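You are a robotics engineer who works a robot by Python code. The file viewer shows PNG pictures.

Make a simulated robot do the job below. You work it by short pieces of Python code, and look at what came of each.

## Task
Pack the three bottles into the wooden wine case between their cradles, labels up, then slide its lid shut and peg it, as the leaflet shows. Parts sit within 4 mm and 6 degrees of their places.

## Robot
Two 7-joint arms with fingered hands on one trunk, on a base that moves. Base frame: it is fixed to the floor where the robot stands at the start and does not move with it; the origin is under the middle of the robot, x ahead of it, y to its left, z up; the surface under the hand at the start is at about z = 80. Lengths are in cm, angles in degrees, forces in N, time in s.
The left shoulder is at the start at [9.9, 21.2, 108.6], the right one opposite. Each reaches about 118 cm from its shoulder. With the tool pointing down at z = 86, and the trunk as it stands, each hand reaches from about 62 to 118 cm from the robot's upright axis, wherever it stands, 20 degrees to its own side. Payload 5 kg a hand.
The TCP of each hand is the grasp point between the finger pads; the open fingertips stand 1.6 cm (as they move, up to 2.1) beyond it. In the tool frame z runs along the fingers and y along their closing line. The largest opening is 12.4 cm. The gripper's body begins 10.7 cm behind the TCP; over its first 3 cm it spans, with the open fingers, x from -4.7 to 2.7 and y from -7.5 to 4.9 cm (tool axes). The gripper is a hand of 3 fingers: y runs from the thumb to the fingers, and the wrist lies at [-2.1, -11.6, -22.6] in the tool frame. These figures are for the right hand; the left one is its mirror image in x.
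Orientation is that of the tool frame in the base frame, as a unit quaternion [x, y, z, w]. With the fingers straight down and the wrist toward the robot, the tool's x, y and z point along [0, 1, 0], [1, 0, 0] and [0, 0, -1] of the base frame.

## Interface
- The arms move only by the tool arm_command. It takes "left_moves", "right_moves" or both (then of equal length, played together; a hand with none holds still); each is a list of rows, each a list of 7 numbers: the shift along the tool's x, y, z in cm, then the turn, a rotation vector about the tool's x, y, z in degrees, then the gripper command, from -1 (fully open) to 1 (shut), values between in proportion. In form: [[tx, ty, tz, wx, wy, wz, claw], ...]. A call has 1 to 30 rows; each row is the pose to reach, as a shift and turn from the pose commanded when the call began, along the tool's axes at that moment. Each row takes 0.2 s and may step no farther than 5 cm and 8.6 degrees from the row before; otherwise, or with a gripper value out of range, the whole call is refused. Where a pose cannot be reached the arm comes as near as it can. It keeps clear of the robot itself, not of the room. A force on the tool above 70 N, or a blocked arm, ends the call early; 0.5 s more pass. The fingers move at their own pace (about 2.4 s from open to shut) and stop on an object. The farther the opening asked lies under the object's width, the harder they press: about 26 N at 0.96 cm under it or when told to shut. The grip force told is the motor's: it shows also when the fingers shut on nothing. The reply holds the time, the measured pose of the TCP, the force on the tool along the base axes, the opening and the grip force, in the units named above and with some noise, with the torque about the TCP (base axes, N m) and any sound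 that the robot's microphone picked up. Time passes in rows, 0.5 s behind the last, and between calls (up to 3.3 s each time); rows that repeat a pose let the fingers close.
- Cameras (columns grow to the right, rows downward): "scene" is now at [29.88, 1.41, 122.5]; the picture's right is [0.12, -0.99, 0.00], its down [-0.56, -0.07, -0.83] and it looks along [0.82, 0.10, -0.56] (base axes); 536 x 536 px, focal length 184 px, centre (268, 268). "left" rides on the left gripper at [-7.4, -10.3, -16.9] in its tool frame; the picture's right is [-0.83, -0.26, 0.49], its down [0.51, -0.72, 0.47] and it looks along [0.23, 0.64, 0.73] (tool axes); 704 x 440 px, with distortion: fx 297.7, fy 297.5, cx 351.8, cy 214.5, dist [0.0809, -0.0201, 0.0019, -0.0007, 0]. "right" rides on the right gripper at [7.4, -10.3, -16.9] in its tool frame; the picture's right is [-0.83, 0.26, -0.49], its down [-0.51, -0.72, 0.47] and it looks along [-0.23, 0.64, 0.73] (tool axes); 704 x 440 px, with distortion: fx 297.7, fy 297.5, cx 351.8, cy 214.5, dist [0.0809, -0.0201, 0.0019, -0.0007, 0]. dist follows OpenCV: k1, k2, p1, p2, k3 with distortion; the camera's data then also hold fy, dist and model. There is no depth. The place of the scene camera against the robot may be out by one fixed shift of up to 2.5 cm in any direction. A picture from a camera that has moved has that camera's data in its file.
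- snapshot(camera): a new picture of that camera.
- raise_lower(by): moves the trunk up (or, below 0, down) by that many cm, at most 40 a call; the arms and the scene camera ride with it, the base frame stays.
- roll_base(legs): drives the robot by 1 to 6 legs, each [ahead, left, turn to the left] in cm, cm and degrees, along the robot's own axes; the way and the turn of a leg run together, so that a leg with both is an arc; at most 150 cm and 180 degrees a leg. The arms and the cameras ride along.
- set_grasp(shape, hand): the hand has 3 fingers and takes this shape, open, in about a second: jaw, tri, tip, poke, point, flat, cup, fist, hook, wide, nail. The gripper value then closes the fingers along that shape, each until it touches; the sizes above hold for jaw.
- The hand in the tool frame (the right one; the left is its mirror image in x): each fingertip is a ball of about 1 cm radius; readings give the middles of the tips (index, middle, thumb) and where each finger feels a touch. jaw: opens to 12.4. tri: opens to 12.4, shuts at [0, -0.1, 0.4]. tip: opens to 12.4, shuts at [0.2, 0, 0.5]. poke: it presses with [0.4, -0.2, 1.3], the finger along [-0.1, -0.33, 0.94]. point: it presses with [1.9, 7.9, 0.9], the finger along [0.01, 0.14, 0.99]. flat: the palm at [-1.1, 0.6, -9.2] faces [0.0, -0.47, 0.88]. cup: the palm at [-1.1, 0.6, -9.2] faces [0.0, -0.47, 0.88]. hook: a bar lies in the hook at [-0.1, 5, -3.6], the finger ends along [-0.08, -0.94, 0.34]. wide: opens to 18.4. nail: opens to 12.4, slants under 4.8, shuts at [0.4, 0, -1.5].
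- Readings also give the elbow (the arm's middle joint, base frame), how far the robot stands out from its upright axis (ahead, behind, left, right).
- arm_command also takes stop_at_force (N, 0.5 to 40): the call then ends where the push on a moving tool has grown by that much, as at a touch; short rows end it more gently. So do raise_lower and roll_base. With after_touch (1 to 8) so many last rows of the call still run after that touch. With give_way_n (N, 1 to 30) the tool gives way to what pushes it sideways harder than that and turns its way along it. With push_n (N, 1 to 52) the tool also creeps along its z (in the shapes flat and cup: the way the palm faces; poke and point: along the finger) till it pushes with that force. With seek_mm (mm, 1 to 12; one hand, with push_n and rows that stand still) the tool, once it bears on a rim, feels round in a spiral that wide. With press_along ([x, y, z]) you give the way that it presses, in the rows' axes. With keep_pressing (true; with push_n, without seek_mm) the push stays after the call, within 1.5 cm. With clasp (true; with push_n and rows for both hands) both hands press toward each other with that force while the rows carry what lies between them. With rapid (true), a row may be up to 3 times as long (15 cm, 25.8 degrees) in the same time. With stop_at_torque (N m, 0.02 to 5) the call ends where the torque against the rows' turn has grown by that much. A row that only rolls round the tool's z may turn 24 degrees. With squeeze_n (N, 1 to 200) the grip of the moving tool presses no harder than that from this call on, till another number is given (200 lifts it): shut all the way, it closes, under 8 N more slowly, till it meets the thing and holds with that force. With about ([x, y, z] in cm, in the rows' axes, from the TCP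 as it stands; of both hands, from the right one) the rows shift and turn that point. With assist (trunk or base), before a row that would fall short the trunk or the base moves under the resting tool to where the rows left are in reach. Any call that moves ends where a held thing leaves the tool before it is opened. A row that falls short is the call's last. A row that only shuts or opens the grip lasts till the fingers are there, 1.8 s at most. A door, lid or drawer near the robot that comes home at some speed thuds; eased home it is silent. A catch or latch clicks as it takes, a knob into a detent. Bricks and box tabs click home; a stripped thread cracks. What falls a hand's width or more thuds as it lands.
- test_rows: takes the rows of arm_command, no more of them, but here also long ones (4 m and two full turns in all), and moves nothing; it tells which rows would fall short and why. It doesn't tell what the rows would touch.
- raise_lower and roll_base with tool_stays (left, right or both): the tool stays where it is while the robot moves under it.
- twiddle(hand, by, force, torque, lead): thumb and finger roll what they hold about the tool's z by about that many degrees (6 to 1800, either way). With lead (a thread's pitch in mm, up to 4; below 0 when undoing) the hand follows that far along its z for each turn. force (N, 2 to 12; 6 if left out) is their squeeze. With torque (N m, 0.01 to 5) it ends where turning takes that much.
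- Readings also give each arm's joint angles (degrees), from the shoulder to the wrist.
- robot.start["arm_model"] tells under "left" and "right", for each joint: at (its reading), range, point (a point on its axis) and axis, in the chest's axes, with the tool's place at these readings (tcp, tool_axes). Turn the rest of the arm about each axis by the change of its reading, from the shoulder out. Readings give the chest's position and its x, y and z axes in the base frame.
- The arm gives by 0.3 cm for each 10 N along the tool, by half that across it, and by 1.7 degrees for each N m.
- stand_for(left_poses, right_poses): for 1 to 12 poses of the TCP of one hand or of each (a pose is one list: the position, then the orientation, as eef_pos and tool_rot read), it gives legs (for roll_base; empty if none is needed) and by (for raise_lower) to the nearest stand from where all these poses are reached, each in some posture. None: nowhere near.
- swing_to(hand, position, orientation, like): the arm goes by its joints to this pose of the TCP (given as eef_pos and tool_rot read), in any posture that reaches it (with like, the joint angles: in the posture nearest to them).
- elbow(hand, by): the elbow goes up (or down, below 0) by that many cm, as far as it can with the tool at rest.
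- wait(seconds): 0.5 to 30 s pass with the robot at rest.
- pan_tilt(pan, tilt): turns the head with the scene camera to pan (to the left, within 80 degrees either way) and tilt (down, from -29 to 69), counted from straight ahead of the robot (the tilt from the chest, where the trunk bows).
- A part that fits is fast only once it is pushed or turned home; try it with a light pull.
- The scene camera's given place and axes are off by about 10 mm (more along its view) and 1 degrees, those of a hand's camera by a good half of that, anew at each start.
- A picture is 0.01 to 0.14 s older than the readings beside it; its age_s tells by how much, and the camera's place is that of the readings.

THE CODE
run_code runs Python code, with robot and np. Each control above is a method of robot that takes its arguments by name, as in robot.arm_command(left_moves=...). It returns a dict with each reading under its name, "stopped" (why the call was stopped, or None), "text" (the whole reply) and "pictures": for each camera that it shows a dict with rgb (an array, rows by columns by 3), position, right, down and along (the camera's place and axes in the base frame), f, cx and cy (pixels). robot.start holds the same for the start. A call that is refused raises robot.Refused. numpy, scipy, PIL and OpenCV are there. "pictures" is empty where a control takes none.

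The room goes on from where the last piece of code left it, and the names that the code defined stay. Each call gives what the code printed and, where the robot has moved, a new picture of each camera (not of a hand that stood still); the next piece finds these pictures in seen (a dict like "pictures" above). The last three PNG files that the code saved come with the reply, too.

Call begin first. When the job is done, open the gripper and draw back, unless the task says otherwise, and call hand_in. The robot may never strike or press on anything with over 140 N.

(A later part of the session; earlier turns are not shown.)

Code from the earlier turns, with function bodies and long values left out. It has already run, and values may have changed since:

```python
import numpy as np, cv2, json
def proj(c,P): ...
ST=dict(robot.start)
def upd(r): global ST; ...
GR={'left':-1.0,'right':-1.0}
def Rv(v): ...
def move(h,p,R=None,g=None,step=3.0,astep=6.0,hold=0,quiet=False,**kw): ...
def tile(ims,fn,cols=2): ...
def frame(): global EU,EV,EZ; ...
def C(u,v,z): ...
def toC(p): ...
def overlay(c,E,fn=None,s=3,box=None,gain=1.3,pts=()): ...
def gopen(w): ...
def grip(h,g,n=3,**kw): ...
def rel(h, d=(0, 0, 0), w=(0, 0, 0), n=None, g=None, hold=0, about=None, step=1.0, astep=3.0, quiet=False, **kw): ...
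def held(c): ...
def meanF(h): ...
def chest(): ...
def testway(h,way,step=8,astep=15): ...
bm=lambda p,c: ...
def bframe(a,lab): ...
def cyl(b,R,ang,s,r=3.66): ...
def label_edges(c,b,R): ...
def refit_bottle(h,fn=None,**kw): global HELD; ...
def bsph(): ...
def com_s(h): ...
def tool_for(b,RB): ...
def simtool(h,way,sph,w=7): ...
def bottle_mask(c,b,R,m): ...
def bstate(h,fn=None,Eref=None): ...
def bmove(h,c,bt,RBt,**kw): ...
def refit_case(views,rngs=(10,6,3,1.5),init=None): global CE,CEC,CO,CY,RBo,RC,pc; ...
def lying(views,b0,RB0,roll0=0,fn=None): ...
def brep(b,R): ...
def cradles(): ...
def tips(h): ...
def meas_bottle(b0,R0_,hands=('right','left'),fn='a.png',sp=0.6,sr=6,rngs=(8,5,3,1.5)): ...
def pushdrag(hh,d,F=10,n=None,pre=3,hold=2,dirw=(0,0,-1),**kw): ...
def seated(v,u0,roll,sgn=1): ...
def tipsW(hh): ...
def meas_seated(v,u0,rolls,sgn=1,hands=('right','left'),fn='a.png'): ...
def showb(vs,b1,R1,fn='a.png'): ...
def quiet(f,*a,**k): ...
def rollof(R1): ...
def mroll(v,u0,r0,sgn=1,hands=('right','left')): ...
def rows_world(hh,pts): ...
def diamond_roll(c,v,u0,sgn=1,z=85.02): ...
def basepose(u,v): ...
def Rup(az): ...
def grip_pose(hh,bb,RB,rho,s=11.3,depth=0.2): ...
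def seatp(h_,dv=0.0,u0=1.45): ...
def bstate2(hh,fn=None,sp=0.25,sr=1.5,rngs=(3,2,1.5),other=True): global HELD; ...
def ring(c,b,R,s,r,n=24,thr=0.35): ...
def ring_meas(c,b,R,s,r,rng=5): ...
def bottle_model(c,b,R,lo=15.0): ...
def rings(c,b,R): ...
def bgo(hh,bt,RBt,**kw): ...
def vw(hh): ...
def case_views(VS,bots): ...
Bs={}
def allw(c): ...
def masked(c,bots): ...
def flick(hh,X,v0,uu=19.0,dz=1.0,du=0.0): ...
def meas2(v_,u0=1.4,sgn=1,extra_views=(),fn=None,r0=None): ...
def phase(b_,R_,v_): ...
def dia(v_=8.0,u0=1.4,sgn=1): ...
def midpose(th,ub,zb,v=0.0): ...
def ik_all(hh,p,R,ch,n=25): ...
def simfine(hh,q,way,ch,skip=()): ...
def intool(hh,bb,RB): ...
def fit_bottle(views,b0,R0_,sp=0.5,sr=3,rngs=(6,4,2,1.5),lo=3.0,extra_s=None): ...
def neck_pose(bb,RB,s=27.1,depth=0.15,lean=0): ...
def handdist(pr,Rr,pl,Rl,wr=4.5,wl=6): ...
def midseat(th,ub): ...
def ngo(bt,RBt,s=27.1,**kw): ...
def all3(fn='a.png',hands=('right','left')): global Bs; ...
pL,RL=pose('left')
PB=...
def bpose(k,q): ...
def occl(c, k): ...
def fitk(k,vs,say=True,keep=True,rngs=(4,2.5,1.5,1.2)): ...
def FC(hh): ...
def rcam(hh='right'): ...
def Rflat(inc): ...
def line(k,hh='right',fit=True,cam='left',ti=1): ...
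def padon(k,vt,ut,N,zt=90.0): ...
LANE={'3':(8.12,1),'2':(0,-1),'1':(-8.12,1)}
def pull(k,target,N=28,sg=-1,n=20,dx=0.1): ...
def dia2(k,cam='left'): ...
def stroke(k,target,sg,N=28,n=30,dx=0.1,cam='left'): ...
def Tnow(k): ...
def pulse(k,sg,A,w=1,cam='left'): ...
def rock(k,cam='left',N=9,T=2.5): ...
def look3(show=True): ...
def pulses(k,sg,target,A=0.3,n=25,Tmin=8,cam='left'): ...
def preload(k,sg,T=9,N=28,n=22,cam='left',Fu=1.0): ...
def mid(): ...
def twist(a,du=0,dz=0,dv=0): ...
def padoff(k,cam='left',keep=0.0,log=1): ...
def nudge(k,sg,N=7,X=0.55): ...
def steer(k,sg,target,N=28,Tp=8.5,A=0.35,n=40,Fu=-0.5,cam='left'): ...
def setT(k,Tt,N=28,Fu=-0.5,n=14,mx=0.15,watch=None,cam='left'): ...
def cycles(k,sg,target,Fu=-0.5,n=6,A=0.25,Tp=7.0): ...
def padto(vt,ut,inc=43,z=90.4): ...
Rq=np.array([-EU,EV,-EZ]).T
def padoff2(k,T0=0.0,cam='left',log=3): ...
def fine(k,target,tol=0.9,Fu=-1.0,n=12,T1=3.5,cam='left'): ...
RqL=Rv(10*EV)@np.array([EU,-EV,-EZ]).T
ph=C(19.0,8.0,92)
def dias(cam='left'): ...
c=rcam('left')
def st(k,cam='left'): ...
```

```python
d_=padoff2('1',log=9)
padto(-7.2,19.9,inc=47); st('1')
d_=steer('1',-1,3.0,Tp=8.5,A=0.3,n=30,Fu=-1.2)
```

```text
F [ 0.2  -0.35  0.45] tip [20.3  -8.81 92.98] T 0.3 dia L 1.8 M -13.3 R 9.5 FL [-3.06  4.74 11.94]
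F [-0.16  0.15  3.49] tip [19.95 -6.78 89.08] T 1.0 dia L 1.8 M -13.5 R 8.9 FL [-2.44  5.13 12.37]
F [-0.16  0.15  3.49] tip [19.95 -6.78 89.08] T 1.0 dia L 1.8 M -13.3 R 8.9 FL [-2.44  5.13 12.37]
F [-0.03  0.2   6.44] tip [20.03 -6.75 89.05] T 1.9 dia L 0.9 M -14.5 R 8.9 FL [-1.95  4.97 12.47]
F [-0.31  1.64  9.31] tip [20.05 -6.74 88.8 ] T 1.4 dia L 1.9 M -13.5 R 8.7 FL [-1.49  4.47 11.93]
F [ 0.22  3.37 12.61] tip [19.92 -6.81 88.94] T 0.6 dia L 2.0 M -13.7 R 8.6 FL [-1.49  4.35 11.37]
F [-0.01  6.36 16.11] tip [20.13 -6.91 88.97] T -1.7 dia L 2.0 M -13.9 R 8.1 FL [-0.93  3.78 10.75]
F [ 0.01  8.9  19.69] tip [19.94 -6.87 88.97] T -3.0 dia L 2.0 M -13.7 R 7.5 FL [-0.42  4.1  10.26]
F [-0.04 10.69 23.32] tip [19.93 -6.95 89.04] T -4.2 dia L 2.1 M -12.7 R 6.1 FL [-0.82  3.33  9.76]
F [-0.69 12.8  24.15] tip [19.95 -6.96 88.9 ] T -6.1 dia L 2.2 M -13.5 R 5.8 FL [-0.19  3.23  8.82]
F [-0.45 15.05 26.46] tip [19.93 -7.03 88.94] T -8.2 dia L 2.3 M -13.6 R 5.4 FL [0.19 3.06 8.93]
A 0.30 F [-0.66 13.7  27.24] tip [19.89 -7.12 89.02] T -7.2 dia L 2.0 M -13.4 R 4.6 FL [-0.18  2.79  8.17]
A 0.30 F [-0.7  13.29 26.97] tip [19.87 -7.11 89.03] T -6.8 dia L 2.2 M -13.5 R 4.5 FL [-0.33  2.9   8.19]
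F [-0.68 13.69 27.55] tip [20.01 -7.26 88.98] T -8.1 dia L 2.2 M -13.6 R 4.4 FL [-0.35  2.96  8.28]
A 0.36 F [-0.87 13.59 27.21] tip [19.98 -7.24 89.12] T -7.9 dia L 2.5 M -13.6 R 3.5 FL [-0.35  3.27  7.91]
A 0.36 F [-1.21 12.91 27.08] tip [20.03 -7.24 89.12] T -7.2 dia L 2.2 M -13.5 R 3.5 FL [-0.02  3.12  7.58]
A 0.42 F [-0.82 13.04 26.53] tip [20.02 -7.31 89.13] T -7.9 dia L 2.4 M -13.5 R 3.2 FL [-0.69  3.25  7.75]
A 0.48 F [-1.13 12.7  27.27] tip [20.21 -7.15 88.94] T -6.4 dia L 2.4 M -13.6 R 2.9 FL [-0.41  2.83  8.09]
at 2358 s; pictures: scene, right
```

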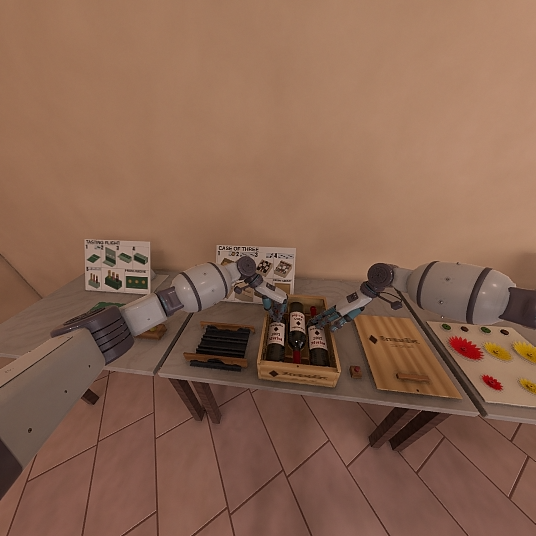

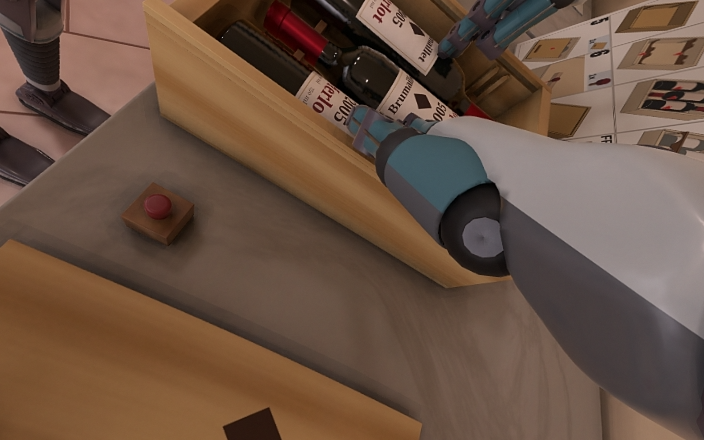

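```python
r=rel('left',-0.4*EZ-0.1*EV,n=3,hold=3,quiet=True); st('1')
d_=steer('1',-1,0.3,Tp=8.5,A=0.45,n=20,Fu=-1.2)
d_=setT('1',-1.5,Fu=-1.0,mx=0.12)
```

```text
F [-0.92 12.19 27.73] tip [20.08 -7.23 89.01] T -6.3 dia L 2.2 M -13.3 R 2.9 FL [-1.66  5.86 16.09]
F [-0.92 12.19 27.73] tip [20.08 -7.23 89.01] T -6.3 dia L 2.2 M -13.3 R 2.9 FL [-1.66  5.86 16.09]
F [-0.95 13.36 26.88] tip [19.99 -7.37 88.96] T -8.6 dia L 2.2 M -13.4 R 2.7 FL [-1.29  5.24 15.86]
A 0.45 F [-0.65 12.82 26.68] tip [19.97 -7.39 88.95] T -8.2 dia L 2.1 M -13.4 R 2.4 FL [-1.6   5.85 15.53]
A 0.51 F [-1.27 12.71 27.41] tip [20.19 -7.42 89.1 ] T -8.2 dia L 2.1 M -13.2 R 0.6 FL [-1.12  5.86 14.91]
A 0.51 F [-0.96 10.47 27.45] tip [20.01 -7.49 88.96] T -6.4 dia L 2.0 M -13.2 R -1.2 FL [-1.15  5.97 14.53]
F [-1.48  6.2  29.71] tip [20.16 -7.47 89.02] T -1.6 dia L 1.9 M -12.5 R -1.3 FL [-0.52  6.08 14.63]
at 2369 s; pictures: scene
```

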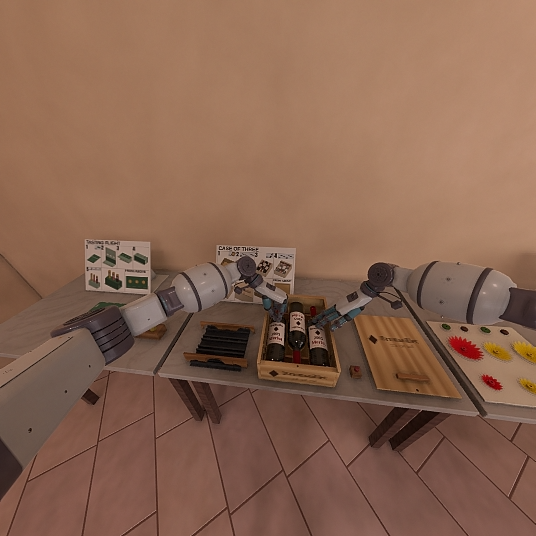

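```python
d_=setT('1',-6.0,Fu=-1.0,mx=0.12,watch=-2.3); d_=setT('1',-1.3,Fu=-1.0,mx=0.12)
d_=padoff2('1',T0=0.0,log=2)
for i in range(4):
    r=rel('left',0.3*EZ+0.05*EV,n=2,hold=2,quiet=True); print(FC('left'),dias())
r=rel('left',4*EZ,step=1,hold=2,quiet=True); print(dias())
r=move('left',pL,RL,quiet=True)
r=move('right',C(20.3,-14,101),Rq,hold=2,quiet=True)
vs=look3(False)
```

```text
watch
F [-0.44  8.48 27.92] tip [20.16 -7.54 89.15] T -4.6 dia L 1.9 M -13.5 R -3.0 FL [-1.25  5.43 14.89]
F [-0.29  5.94 29.03] tip [20.2  -7.56 89.17] T -2.1 dia L 2.0 M -12.4 R -2.4 FL [-1.22  6.44 14.69]
F [-0.03  3.49 21.71] tip [20.09 -7.53 89.16] T -0.4 dia L 1.9 M -13.0 R -3.9 FL [-1.9   6.05 15.22]
F [ 0.07  2.52 13.42] tip [20.28 -7.55 89.08] T -0.7 dia L 2.0 M -12.8 R -3.6 FL [-2.82  6.6  16.21]
F [0.51 2.15 5.63] tip [20.16 -7.62 89.27] T -1.5 dia L 1.5 M -13.6 R -5.0 FL [-2.99  7.01 17.43]
F [-0.23  0.04 -0.16] tip [20.16 -7.41 89.6 ] T -0.1 dia L 0.9 M -14.3 R -6.4 FL [-3.82  7.37 17.91]
F [-0.08 -0.37 -0.04] tip [20.21 -7.41 93.56] T 0.4 dia L 1.0 M -14.1 R -6.2 FL [-3.63  7.05 19.14]
[-3.08  5.65 13.11] [  0.1 -14.3  -6.2]
[-1.92  4.17  6.99] [  0.1 -14.6  -7.5]
[0.02 0.75 1.31] [  2.7 -13.2  -5.2]
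[ 0.42 -0.15  0.28] [  5.4 -14.   -6.5]
[  2.1 -17.3 -11.9]
dia R/L [4.3 5.5] 3 u 1.85 v_body 7.88 v_neck 8.10 roll 6.7 z 85.02 | psi 10.5
dia R/L [-13.1 -12.3] 2 u 31.54 v_body -0.14 v_neck -0.28 roll -9.8 z 85.02 | psi -7.7
dia R/L [-6.6 -6. ] 1 u 1.61 v_body -8.36 v_neck -8.25 roll -3.0 z 84.97 | psi 0.8
at 2398 s; pictures: scene, right, left
```

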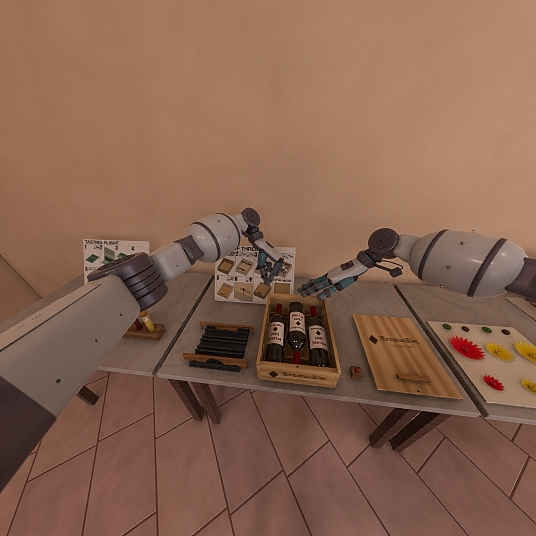

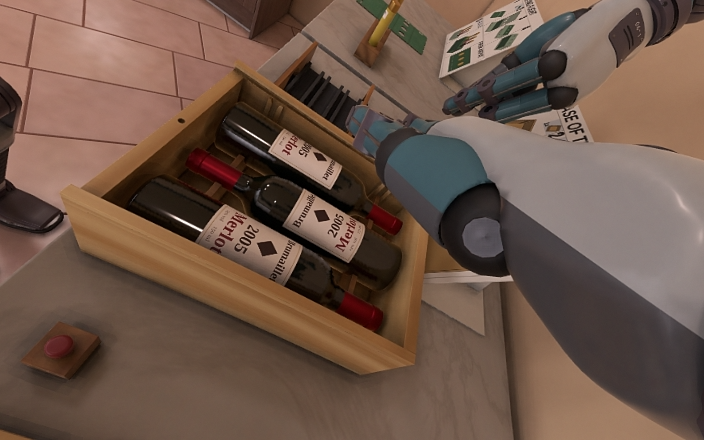

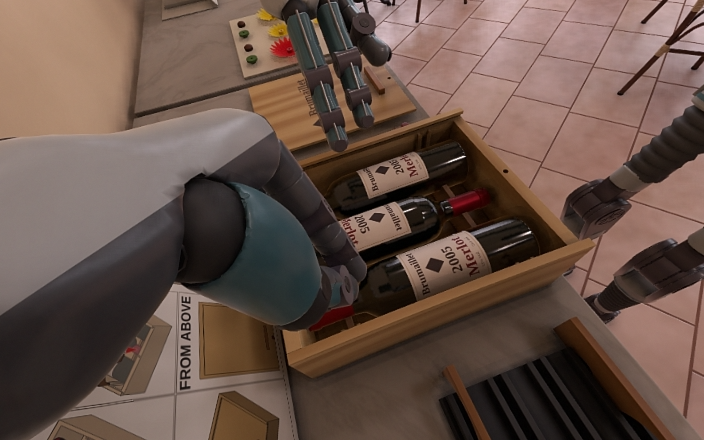

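```python
r=upd(robot.set_grasp(shape='tri',hand='left')); r=grip('left',gopen(8.4),n=8)
def recase():
    global Rq
    refit_case([masked(vw(hh),Bs.values()) for hh in('right','left')],rngs=(5,2.5,1.5))
    for k in PB: Bs[k]=bpose(k,PB[k])
    Rq=np.array([-EU,EV,-EZ]).T
recase(); vs=look3(False); vs=look3(True)
```

```text
5 176 med 0.42 [54.05 10.23  8.57]
2.5 149 med 0.22 [54.06 10.21  8.55]
1.5 164 med 0.23 [54.06 10.22  8.52]
dia R/L [5.6 6.2] 3 u 1.79 v_body 8.03 v_neck 7.97 roll 7.6 z 84.99 | psi 9.1
dia R/L [-11.1 -11.3] 2 u 31.51 v_body 0.01 v_neck -0.22 roll -10.0 z 85.03 | psi -10.2
dia R/L [-4.1 -5. ] 1 u 1.60 v_body -8.39 v_neck -8.13 roll -1.6 z 84.96 | psi 2.6
dia R/L [5.6 6.2] 3 u 1.79 v_body 8.04 v_neck 7.94 roll 7.7 z 84.99 | psi 8.9
dia R/L [-11.1 -11.3] 2 u 31.51 v_body 0.02 v_neck -0.23 roll -10.0 z 85.02 | psi -10.3
dia R/L [-4.1 -5. ] 1 u 1.60 v_body -8.39 v_neck -8.13 roll -1.7 z 84.96 | psi 2.5
at 2402 s; pictures: scene, left, a.png
```

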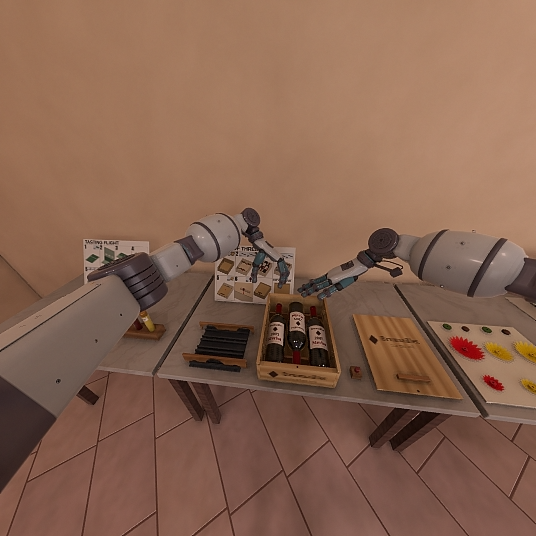

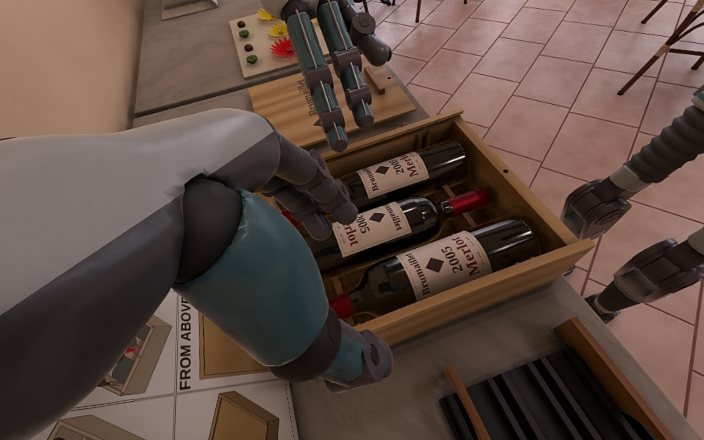

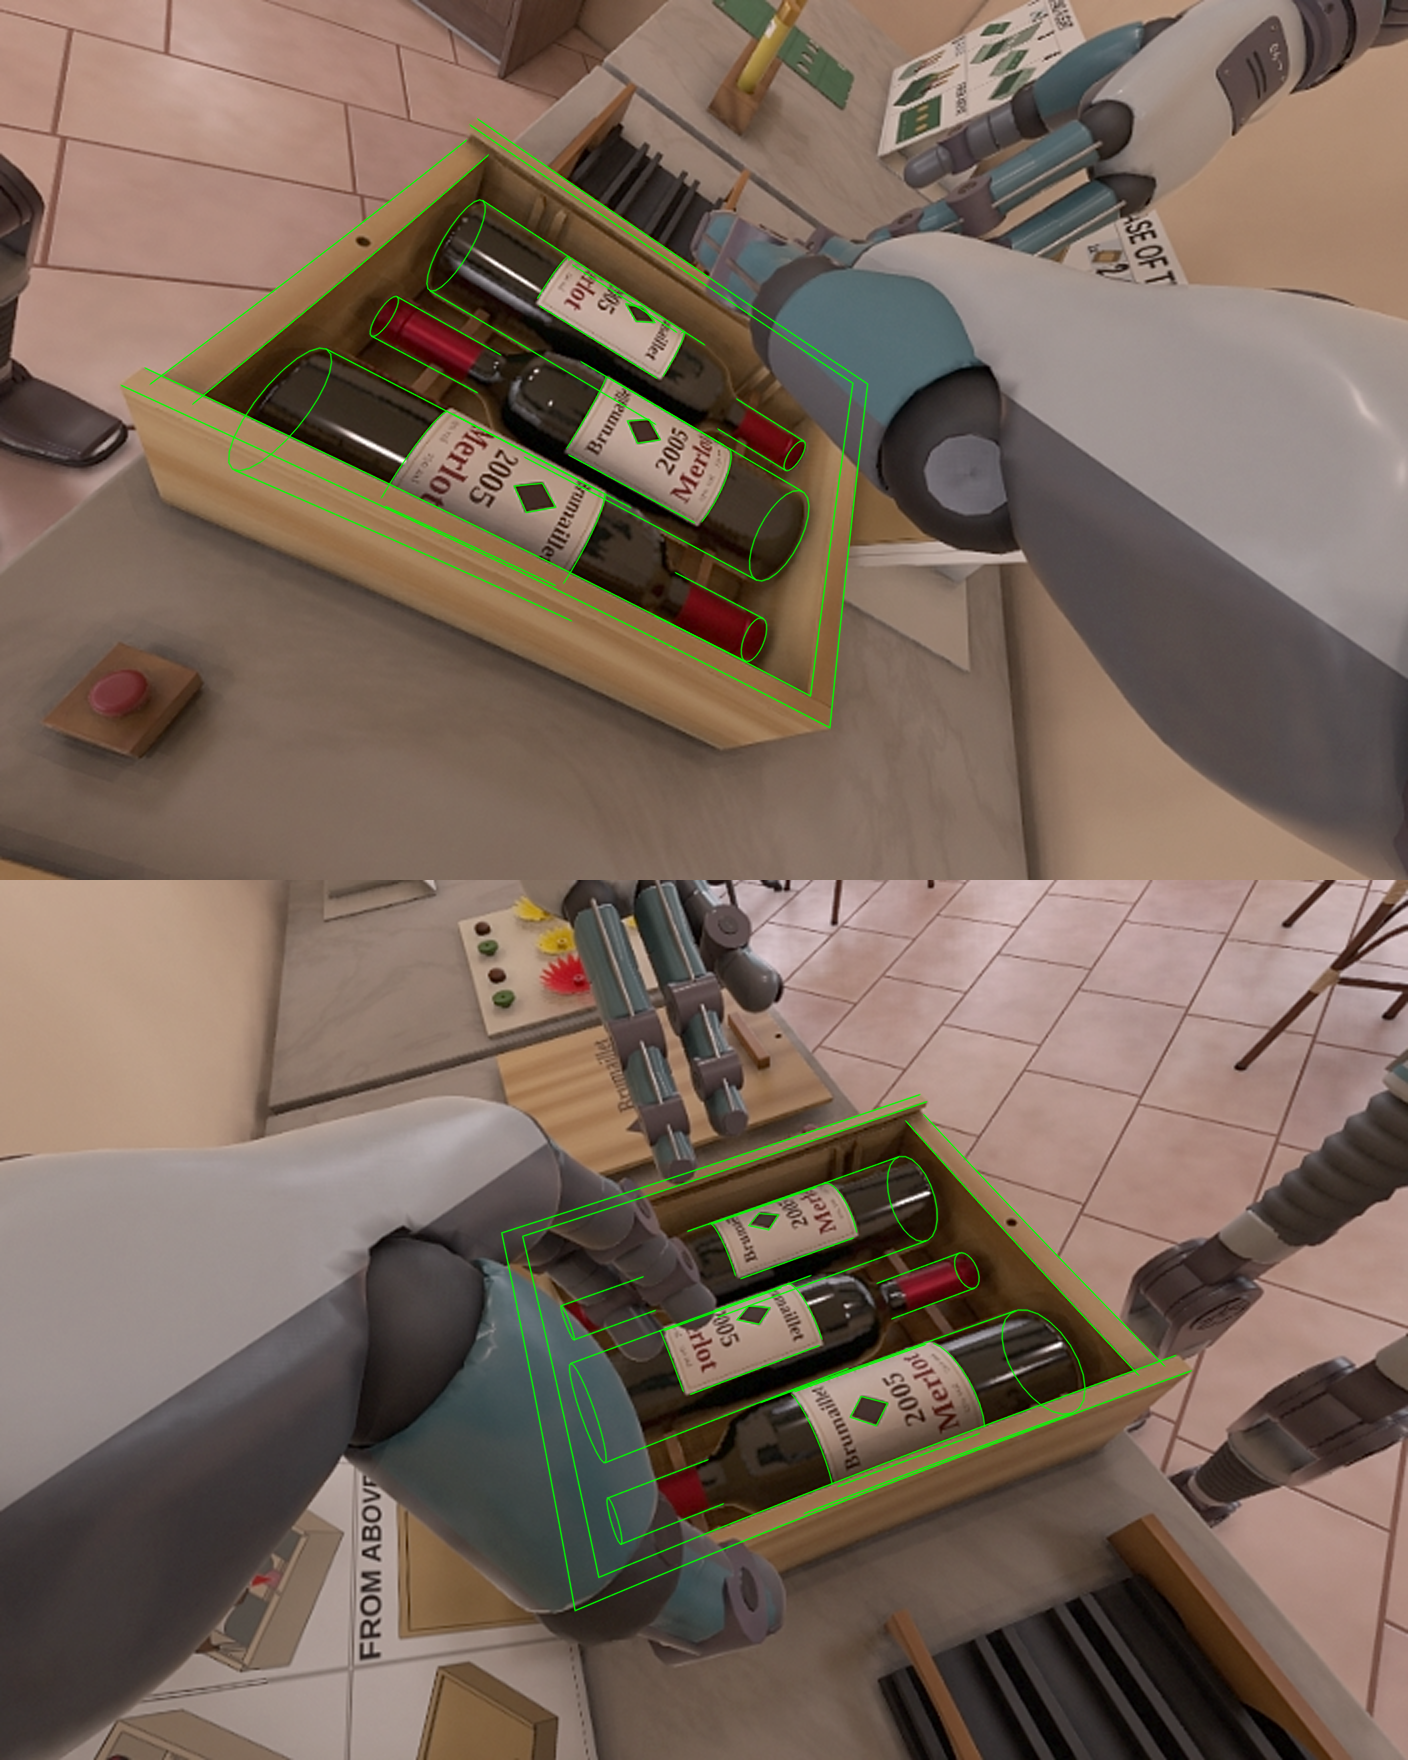

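```python
HS={'right':1,'left':-1}; BK={'right':'1','left':'3'}; OC={'right':'left','left':'right'}
def Rflat2(hh,inc):
    s=HS[hh]; return Rv(-s*(inc-28)*EU)@np.array([-s*EU,s*EV,-EZ]).T
def MT2(hh): return np.array([-1.57*HS[hh],13.2,-2.53])
def padto2(hh,vt,ut,inc,z=90.4):
    Rf=Rflat2(hh,inc); pt=C(ut,vt,z)-Rf@MT2(hh)
    r=move(hh,pt+3.5*EZ,Rf,quiet=True,step=2,stop_at_force=6); assert not r['stopped'],r['stopped']
    r=move(hh,pt,Rf,step=1.0,stop_at_force=5,hold=2,quiet=True); assert not r['stopped'],r['stopped']
    for i in range(2):
        t_=tipsW(hh)[1]; r=rel(hh,(vt-t_[1])*EV+(ut-t_[0])*EU+(89.9-t_[2])*EZ*i,hold=2,quiet=True)
    for i in range(8):
        r=rel(hh,-0.2*EZ,n=1,hold=3,quiet=True)
        if meanF(hh)[2]>1.5: break
r=upd(robot.set_grasp(shape='flat',hand='left')) if False else None
RfL=Rflat2('left',45); ptL=C(20,8.9,90.4)-RfL@MT2('left'); print(toC(ptL))
testway('left',[(C(20,20,103),RfL),(ptL+3.5*EZ,RfL),(ptL-2*EZ,RfL)])
simfine('left',np.array(ST['left_joint angles']),[(C(20,20,103),RfL),(ptL-2*EZ,RfL)],chest())
simtool('left',[(C(20,20,103),RfL)],[])
```

```text
[18.43 22.26 91.84]
5 rows: every row is in reach
left fingertips at the last pose, as now bent (base frame): [[68.5, 30.1, 87.9], [70.9, 30.4, 87.8], [68.2, 40.1, 91.0]]
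     [ 89.  41. -76.  89.  93. -79. -45.] maxstep 9 minq6 79 margin 24 (np.float64(28.09), 'caseL')
     [ 81.  43. -80.  87.  89. -70. -50.] maxstep 9 minq6 70 margin 24 (np.float64(16.88), 'caseL')
tool path clearance (np.float64(9.5), 'caseL', 9, np.float64(0.91))
at 2402 s; pictures: scene
```

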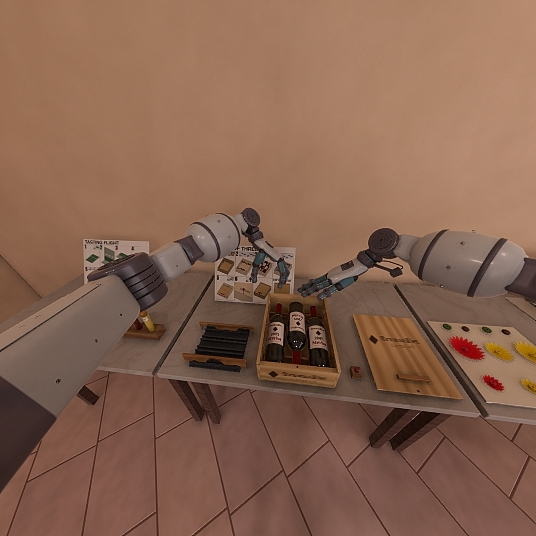

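```python
move('right',C(20,-21,98),Rflat2('right',45),quiet=True)
move('left',C(20,22,103),RfL,quiet=True)
r=upd(robot.set_grasp(shape='flat',hand='left')); GR['left']=-1.0
move('left',C(20,22,98),RfL,quiet=True,hold=3); print(ST['left_fingertips'])
padto2('right',-8.3,20.0,45); padto2('left',8.9,20.3,47)
print(tipsW('right')[1],tipsW('left')[1],FC('right'),FC('left'))
for i in range(2): print(dias('right'),dias('left'))
tile([overlay(c,allw(c),None,2) for c in (rcam('right'),rcam('left'))],'a.png',1)
```

```text
[[-1.65, 11.77, -3.04], [1.53, 13.08, -2.41], [-5.14, 6.89, -5.78]]
[20.04 -8.12 89.5 ] [20.29  8.94 89.44] [ 0.41 -0.02  2.56] [-0.16  0.19  1.58]
[  6.7 -10.3  -9.4] [-13.2 -12.6  -9.4]
[  6.6 -10.3  -9.4] [-13.2 -12.6  -9.4]
at 2426 s; pictures: scene, right, left, a.png
```

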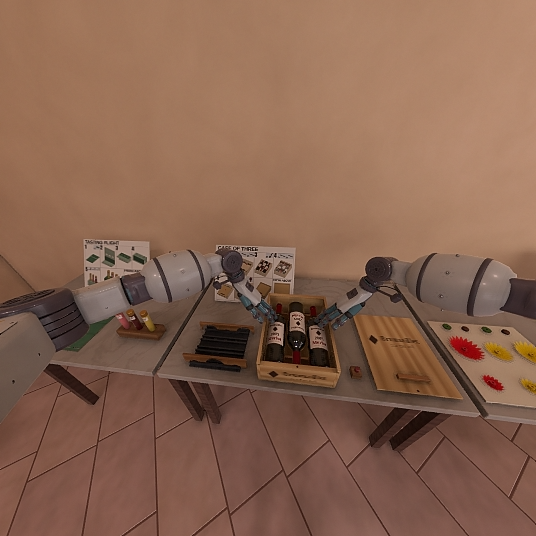

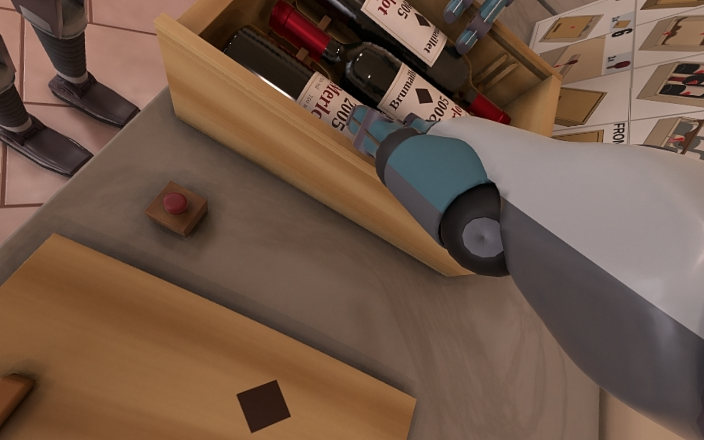

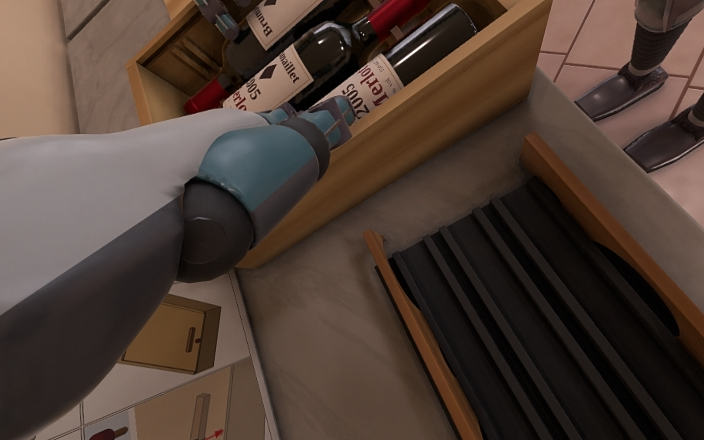

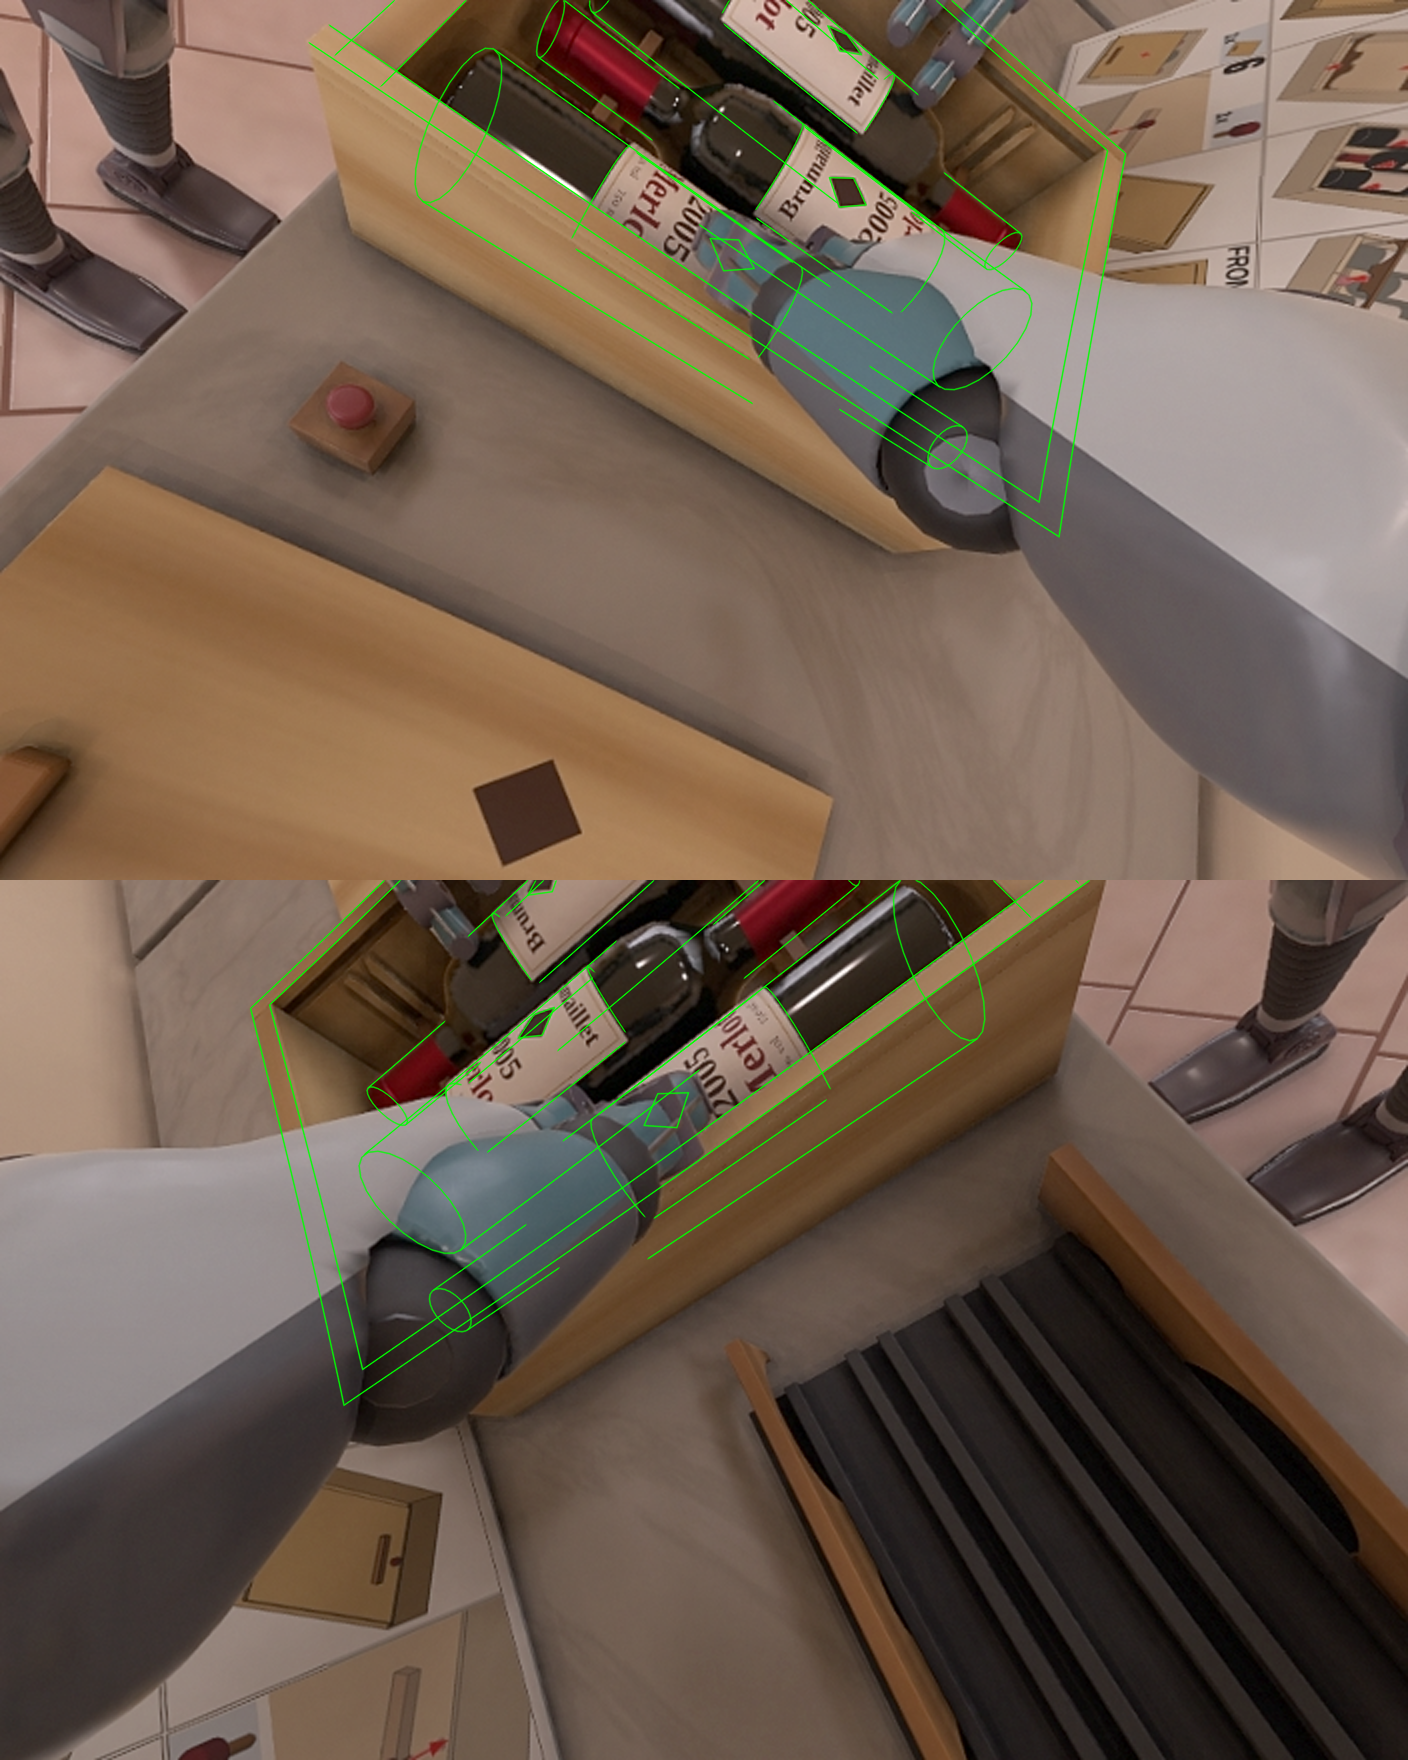

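```python
def edge_roll(c,k,side,ss=(13.2,13.8,14.4,15.0,15.6)):
    # angle of the label's side edge (side=+1: the left edge), minus its nominal 59.5
    sg=LANE[k][1]; A=side*59.5+np.arange(-24,24.01,0.25); I=np.zeros(len(A))
    for s in ss:
        Pw=C(PB[k][0],LANE[k][0],85.0)+s*sg*EU+3.66*(np.cos(np.radians(A))[:,None]*EZ+np.sin(np.radians(A))[:,None]*EV)
        uv=proj(c,Pw).astype(np.float32); I+=cv2.remap(c['rgb'].astype(np.float32).mean(2),uv[:,0][None],uv[:,1][None],cv2.INTER_LINEAR)[0]/len(ss)
    g=-side*(I[12:]-I[:-12]); j=np.argmax(g); w=np.clip(g[max(0,j-12):j+13]-0.5*g[j],0,None); a=A[6:-6][max(0,j-12):j+13]
    return float((a*w).sum()/w.sum()-side*59.5)
def read2():
    cr,cl=rcam('right'),rcam('left')
    return np.array([edge_roll(cr,'3',-1),edge_roll(cr,'2',-1),diamond_roll(cr,LANE['3'][0],PB['3'][0],1,z=85.0),edge_roll(cl,'1',1),edge_roll(cl,'2',1)])
B0=np.mean([read2() for i in range(3)],0); print(B0)
def T2(hh):
    F=FC(hh); be=(tipsW(hh)[1][1]-(LANE[BK[hh]][0]-0.1))/4.2; return -F[1]+be*F[2]
def st2(tag=''):
    x=read2()-B0; dL=x[0]-x[1]; dR=x[3]-x[4]
    print(tag,'L: F',FC('left'),'v %.2f T %.1f'%(tipsW('left')[1][1],T2('left')),'| R: F',FC('right'),'v %.2f T %.1f'%(tipsW('right')[1][1],T2('right')),'| dL %.1f (raw %.1f dia %.1f) dR %.1f (raw %.1f)'%(dL,x[0],x[2],dR,x[3])); return {'left':dL,'right':dR}
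def step2(hh,Tt,N,Fu,mx=0.15):
    F=meanF(hh); dz=float(np.clip((N-F[2])*0.06,-0.25,0.45)) if abs(F[2]-N)>1.5 else 0
    Tc=np.sign(Tt)*min(abs(Tt),0.3*(F[2]+10*dz)); e=Tc-T2(hh)
    if abs(F[2]-N)<2.5 and abs(e)<1.0: return False
    du=-float(np.clip(0.04*(Fu*F[2]/N-F@EU)+0.08*dz,-0.15,0.15))
    rel(hh,(float(np.clip(0.04*e,-mx,mx))-0.1*dz*HS[hh])*EV-dz*EZ+du*EU,n=2,hold=2,quiet=True); return True
st2()
for i in range(8):
    if not step2('right',0.5,19,0.3): break
st2('hold')
```

```text
[  7.89  15.2    6.64  -6.33 -11.12]
 L: F [-0.16  0.19  1.58] v 8.94 T 0.2 | R: F [ 0.41 -0.02  2.56] v -8.12 T 0.1 | dL 0.0 (raw 0.0 dia -0.0) dR -0.0 (raw -0.0)
hold L: F [-0.02  0.57  1.91] v 9.06 T -0.1 | R: F [ 0.48 -0.4  17.17] v -8.18 T 0.6 | dL -0.1 (raw -0.0 dia -0.7) dR -0.5 (raw -0.3)
at 2432 s; pictures: scene, right
```

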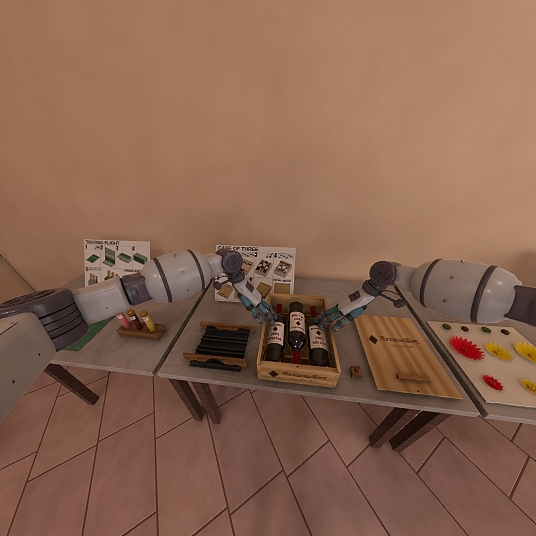

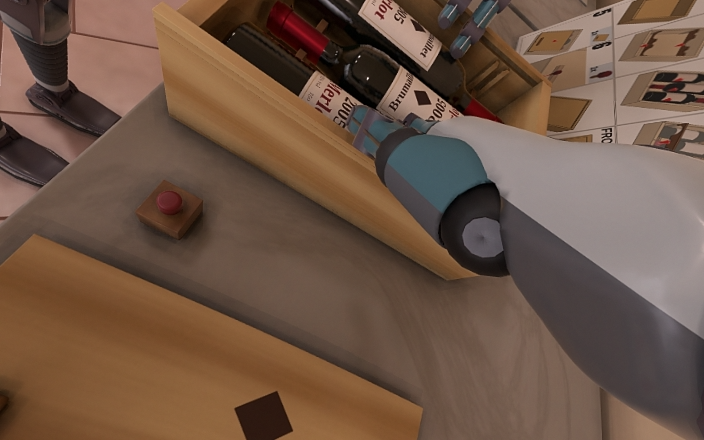

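```python
def st2(tag=''):
    x=read2()-B0
    print(tag,'L: F',FC('left'),'v %.2f T %.1f'%(tipsW('left')[1][1],T2('left')),'| R: F',FC('right'),'v %.2f T %.1f'%(tipsW('right')[1][1],T2('right')),'| dL %.1f (dia %.1f) dR %.1f (M %.1f)'%(x[0],x[2],x[3],x[4])); return {'left':x[0],'right':x[3]}
def pulse2(hh,sg,A):
    upd(robot.arm_command(**{hh+'_moves':rows_world(hh,[sg*A*EV]+[0*EV]*4)})); return st2('A%.2f'%A)[hh]
def steer2(hh,sg,target,N=28,Tp=8.5,A=0.35,n=30,Fu=0.0):
    d_=st2()[hh]
    for i in range(n):
        if sg*(d_-target)>0: break
        if sg*(tipsW(hh)[1][1]-LANE[BK[hh]][0])>1.4: print('off top'); break
        F=meanF(hh); dprev=d_
        if sg*T2(hh)<Tp-1 or abs(F[2]-N)>3:
            step2(hh,sg*Tp,N,Fu,mx=0.1 if sg*(target-d_)<4 else 0.17); d_=st2()[hh]
        else:
            du=-float(np.clip(0.04*(Fu-F@EU),-0.15,0.15))
            if abs(du)>0.04: rel(hh,du*EU,n=1,hold=1,quiet=True)
            d_=pulse2(hh,sg,A)
            if sg*(d_-dprev)<0.5: A=min(A+0.06,0.65)
            elif sg*(d_-dprev)>2.5: A=max(A-0.1,0.2)
    return d_
r=rel('right',0.12*EV-0.2*EZ,n=2,hold=3,quiet=True)
d_=steer2('left',-1,-6.0,Fu=1.5)
```

```text
L: F [0.1  0.53 1.26] v 8.47 T -0.4 | R: F [ 0.5  -0.84 19.7 ] v -8.15 T 1.2 | dL 0.3 (dia -0.3) dR -0.5 (M 0.1)
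 L: F [-0.07  0.15  4.64] v 8.81 T 0.7 | R: F [ 0.3  -0.55 19.05] v -8.13 T 1.0 | dL 0.1 (dia -0.6) dR -0.4 (M 0.3)
 L: F [-0.08  0.77  8.87] v 8.62 T 0.5 | R: F [ 1.12 -0.17 18.78] v -8.13 T 0.6 | dL 0.3 (dia -0.3) dR -0.6 (M 0.1)
 L: F [-0.37  3.41 14.63] v 8.46 T -1.9 | R: F [ 0.96 -1.3  18.98] v -8.04 T 2.1 | dL -0.4 (dia -1.1) dR -0.6 (M -0.1)
 L: F [-0.35  5.04 18.52] v 8.55 T -2.7 | R: F [ 0.71 -0.78 18.98] v -8.03 T 1.6 | dL -1.8 (dia -2.6) dR -0.5 (M 0.2)
 L: F [-0.17  5.97 20.09] v 8.12 T -5.5 | R: F [ 1.25 -0.56 18.48] v -8.03 T 1.4 | dL -2.5 (dia -3.7) dR -0.8 (M 0.0)
 L: F [ 0.37  9.46 24.91] v 8.35 T -7.5 | R: F [ 1.67 -1.02 18.79] v -7.99 T 2.1 | dL -3.3 (dia -4.4) dR -0.8 (M 0.1)
 L: F [ 0.54  6.35 23.83] v 8.19 T -5.4 | R: F [ 1.12 -0.22 18.5 ] v -8.05 T 1.0 | dL -3.5 (dia -4.4) dR -1.0 (M -0.1)
 L: F [ 0.6   7.07 28.18] v 8.18 T -6.0 | R: F [ 1.34  0.59 17.79] v -8.09 T -0.0 | dL -3.5 (dia -4.2) dR -1.2 (M -0.4)
 L: F [ 0.51  7.37 28.22] v 8.15 T -6.5 | R: F [ 1.7   0.11 18.98] v -8.19 T 0.0 | dL -3.6 (dia -4.4) dR -0.9 (M 0.3)
 L: F [ 0.84  7.49 28.79] v 8.13 T -6.7 | R: F [ 1.78 -0.27 17.87] v -8.11 T 0.7 | dL -3.4 (dia -4.5) dR -0.8 (M 0.2)
 L: F [ 0.87  7.93 28.6 ] v 8.14 T -7.1 | R: F [ 1.91 -0.54 17.88] v -8.10 T 1.0 | dL -3.5 (dia -4.5) dR -0.8 (M -0.0)
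 L: F [ 1.08  9.4  28.6 ] v 8.19 T -8.2 | R: F [ 1.25 -0.53 17.67] v -8.10 T 1.0 | dL -3.5 (dia -4.5) dR -0.8 (M 0.1)
A0.35 L: F [ 1.95  1.98 22.63] v 7.35 T -5.6 | R: F [ 1.47 -0.63 16.73] v -8.20 T 0.7 | dL -3.3 (dia -4.0) dR -0.9 (M 0.0)
 L: F [ 1.43  1.38 27.14] v 7.39 T -5.5 | R: F [ 1.43 -0.03 17.7 ] v -8.23 T -0.0 | dL -3.2 (dia -4.1) dR -0.9 (M -0.0)
 L: F [ 1.13  0.48 28.06] v 7.40 T -4.6 | R: F [ 1.43  0.02 17.8 ] v -8.22 T -0.0 | dL -2.3 (dia -3.1) dR -1.0 (M -0.1)
 L: F [ 1.29  0.14 28.67] v 7.51 T -3.6 | R: F [ 1.59  0.27 17.81] v -8.20 T -0.2 | dL -2.7 (dia -3.3) dR -1.0 (M 0.1)
 L: F [ 1.57  2.63 28.33] v 7.34 T -7.2 | R: F [ 1.68  0.23 17.58] v -8.17 T -0.0 | dL -3.5 (dia -4.4) dR -1.1 (M -0.1)
 L: F [ 1.14  2.05 27.99] v 7.24 T -7.2 | R: F [ 1.46  0.26 17.19] v -8.18 T -0.1 | dL -3.7 (dia -4.5) dR -1.1 (M 0.1)
 L: F [ 1.68  3.22 29.4 ] v 7.38 T -7.7 | R: F [ 1.73  0.24 17.41] v -8.18 T -0.1 | dL -3.7 (dia -4.8) dR -1.0 (M -0.0)
A0.41 L: F [ 1.44  4.34 29.49] v 7.34 T -9.1 | R: F [ 1.56 -0.01 17.38] v -8.02 T 0.8 | dL -3.6 (dia -4.4) dR -1.0 (M 0.1)
A0.47 L: F [ 1.74  2.58 27.24] v 7.12 T -8.4 | R: F [ 1.43 -0.3  17.55] v -8.08 T 0.9 | dL -3.6 (dia -4.0) dR -1.1 (M -0.1)
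A0.53 L: F [ 1.9   0.82 27.81] v 7.26 T -5.8 | R: F [ 1.77  0.16 17.47] v -8.06 T 0.5 | dL -3.5 (dia -3.9) dR -1.2 (M 0.2)
 L: F [ 1.67  1.96 27.62] v 7.20 T -7.3 | R: F [ 1.13  0.08 17.31] v -8.06 T 0.6 | dL -3.6 (dia -3.9) dR -1.2 (M 0.1)
 L: F [ 1.67  1.96 27.62] v 7.20 T -7.3 | R: F [ 1.13  0.08 17.31] v -8.06 T 0.6 | dL -3.7 (dia -4.3) dR -1.2 (M 0.1)
 L: F [ 1.67  1.96 27.62] v 7.20 T -7.3 | R: F [ 1.13  0.08 17.31] v -8.06 T 0.6 | dL -3.5 (dia -3.9) dR -1.2 (M 0.0)
 L: F [ 1.67  1.96 27.62] v 7.20 T -7.3 | R: F [ 1.13  0.08 17.31] v -8.06 T 0.6 | dL -3.5 (dia -3.9) dR -1.2 (M 0.1)
 L: F [ 1.67  1.96 27.62] v 7.20 T -7.3 | R: F [ 1.13  0.08 17.31] v -8.06 T 0.6 | dL -3.5 (dia -3.9) dR -1.2 (M 0.0)
 L: F [ 1.67  1.96 27.62] v 7.20 T -7.3 | R: F [ 1.13  0.08 17.31] v -8.06 T 0.6 | dL -3.5 (dia -3.9) dR -1.2 (M 0.0)
 L: F [ 1.67  1.96 27.62] v 7.20 T -7.3 | R: F [ 1.13  0.08 17.31] v -8.06 T 0.6 | dL -3.5 (dia -3.9) dR -1.2 (M 0.1)
 L: F [ 1.67  1.96 27.62] v 7.20 T -7.3 | R: F [ 1.13  0.08 17.31] v -8.06 T 0.6 | dL -3.5 (dia -3.9) dR -1.2 (M 0.1)
at 2459 s; pictures: scene, left
```

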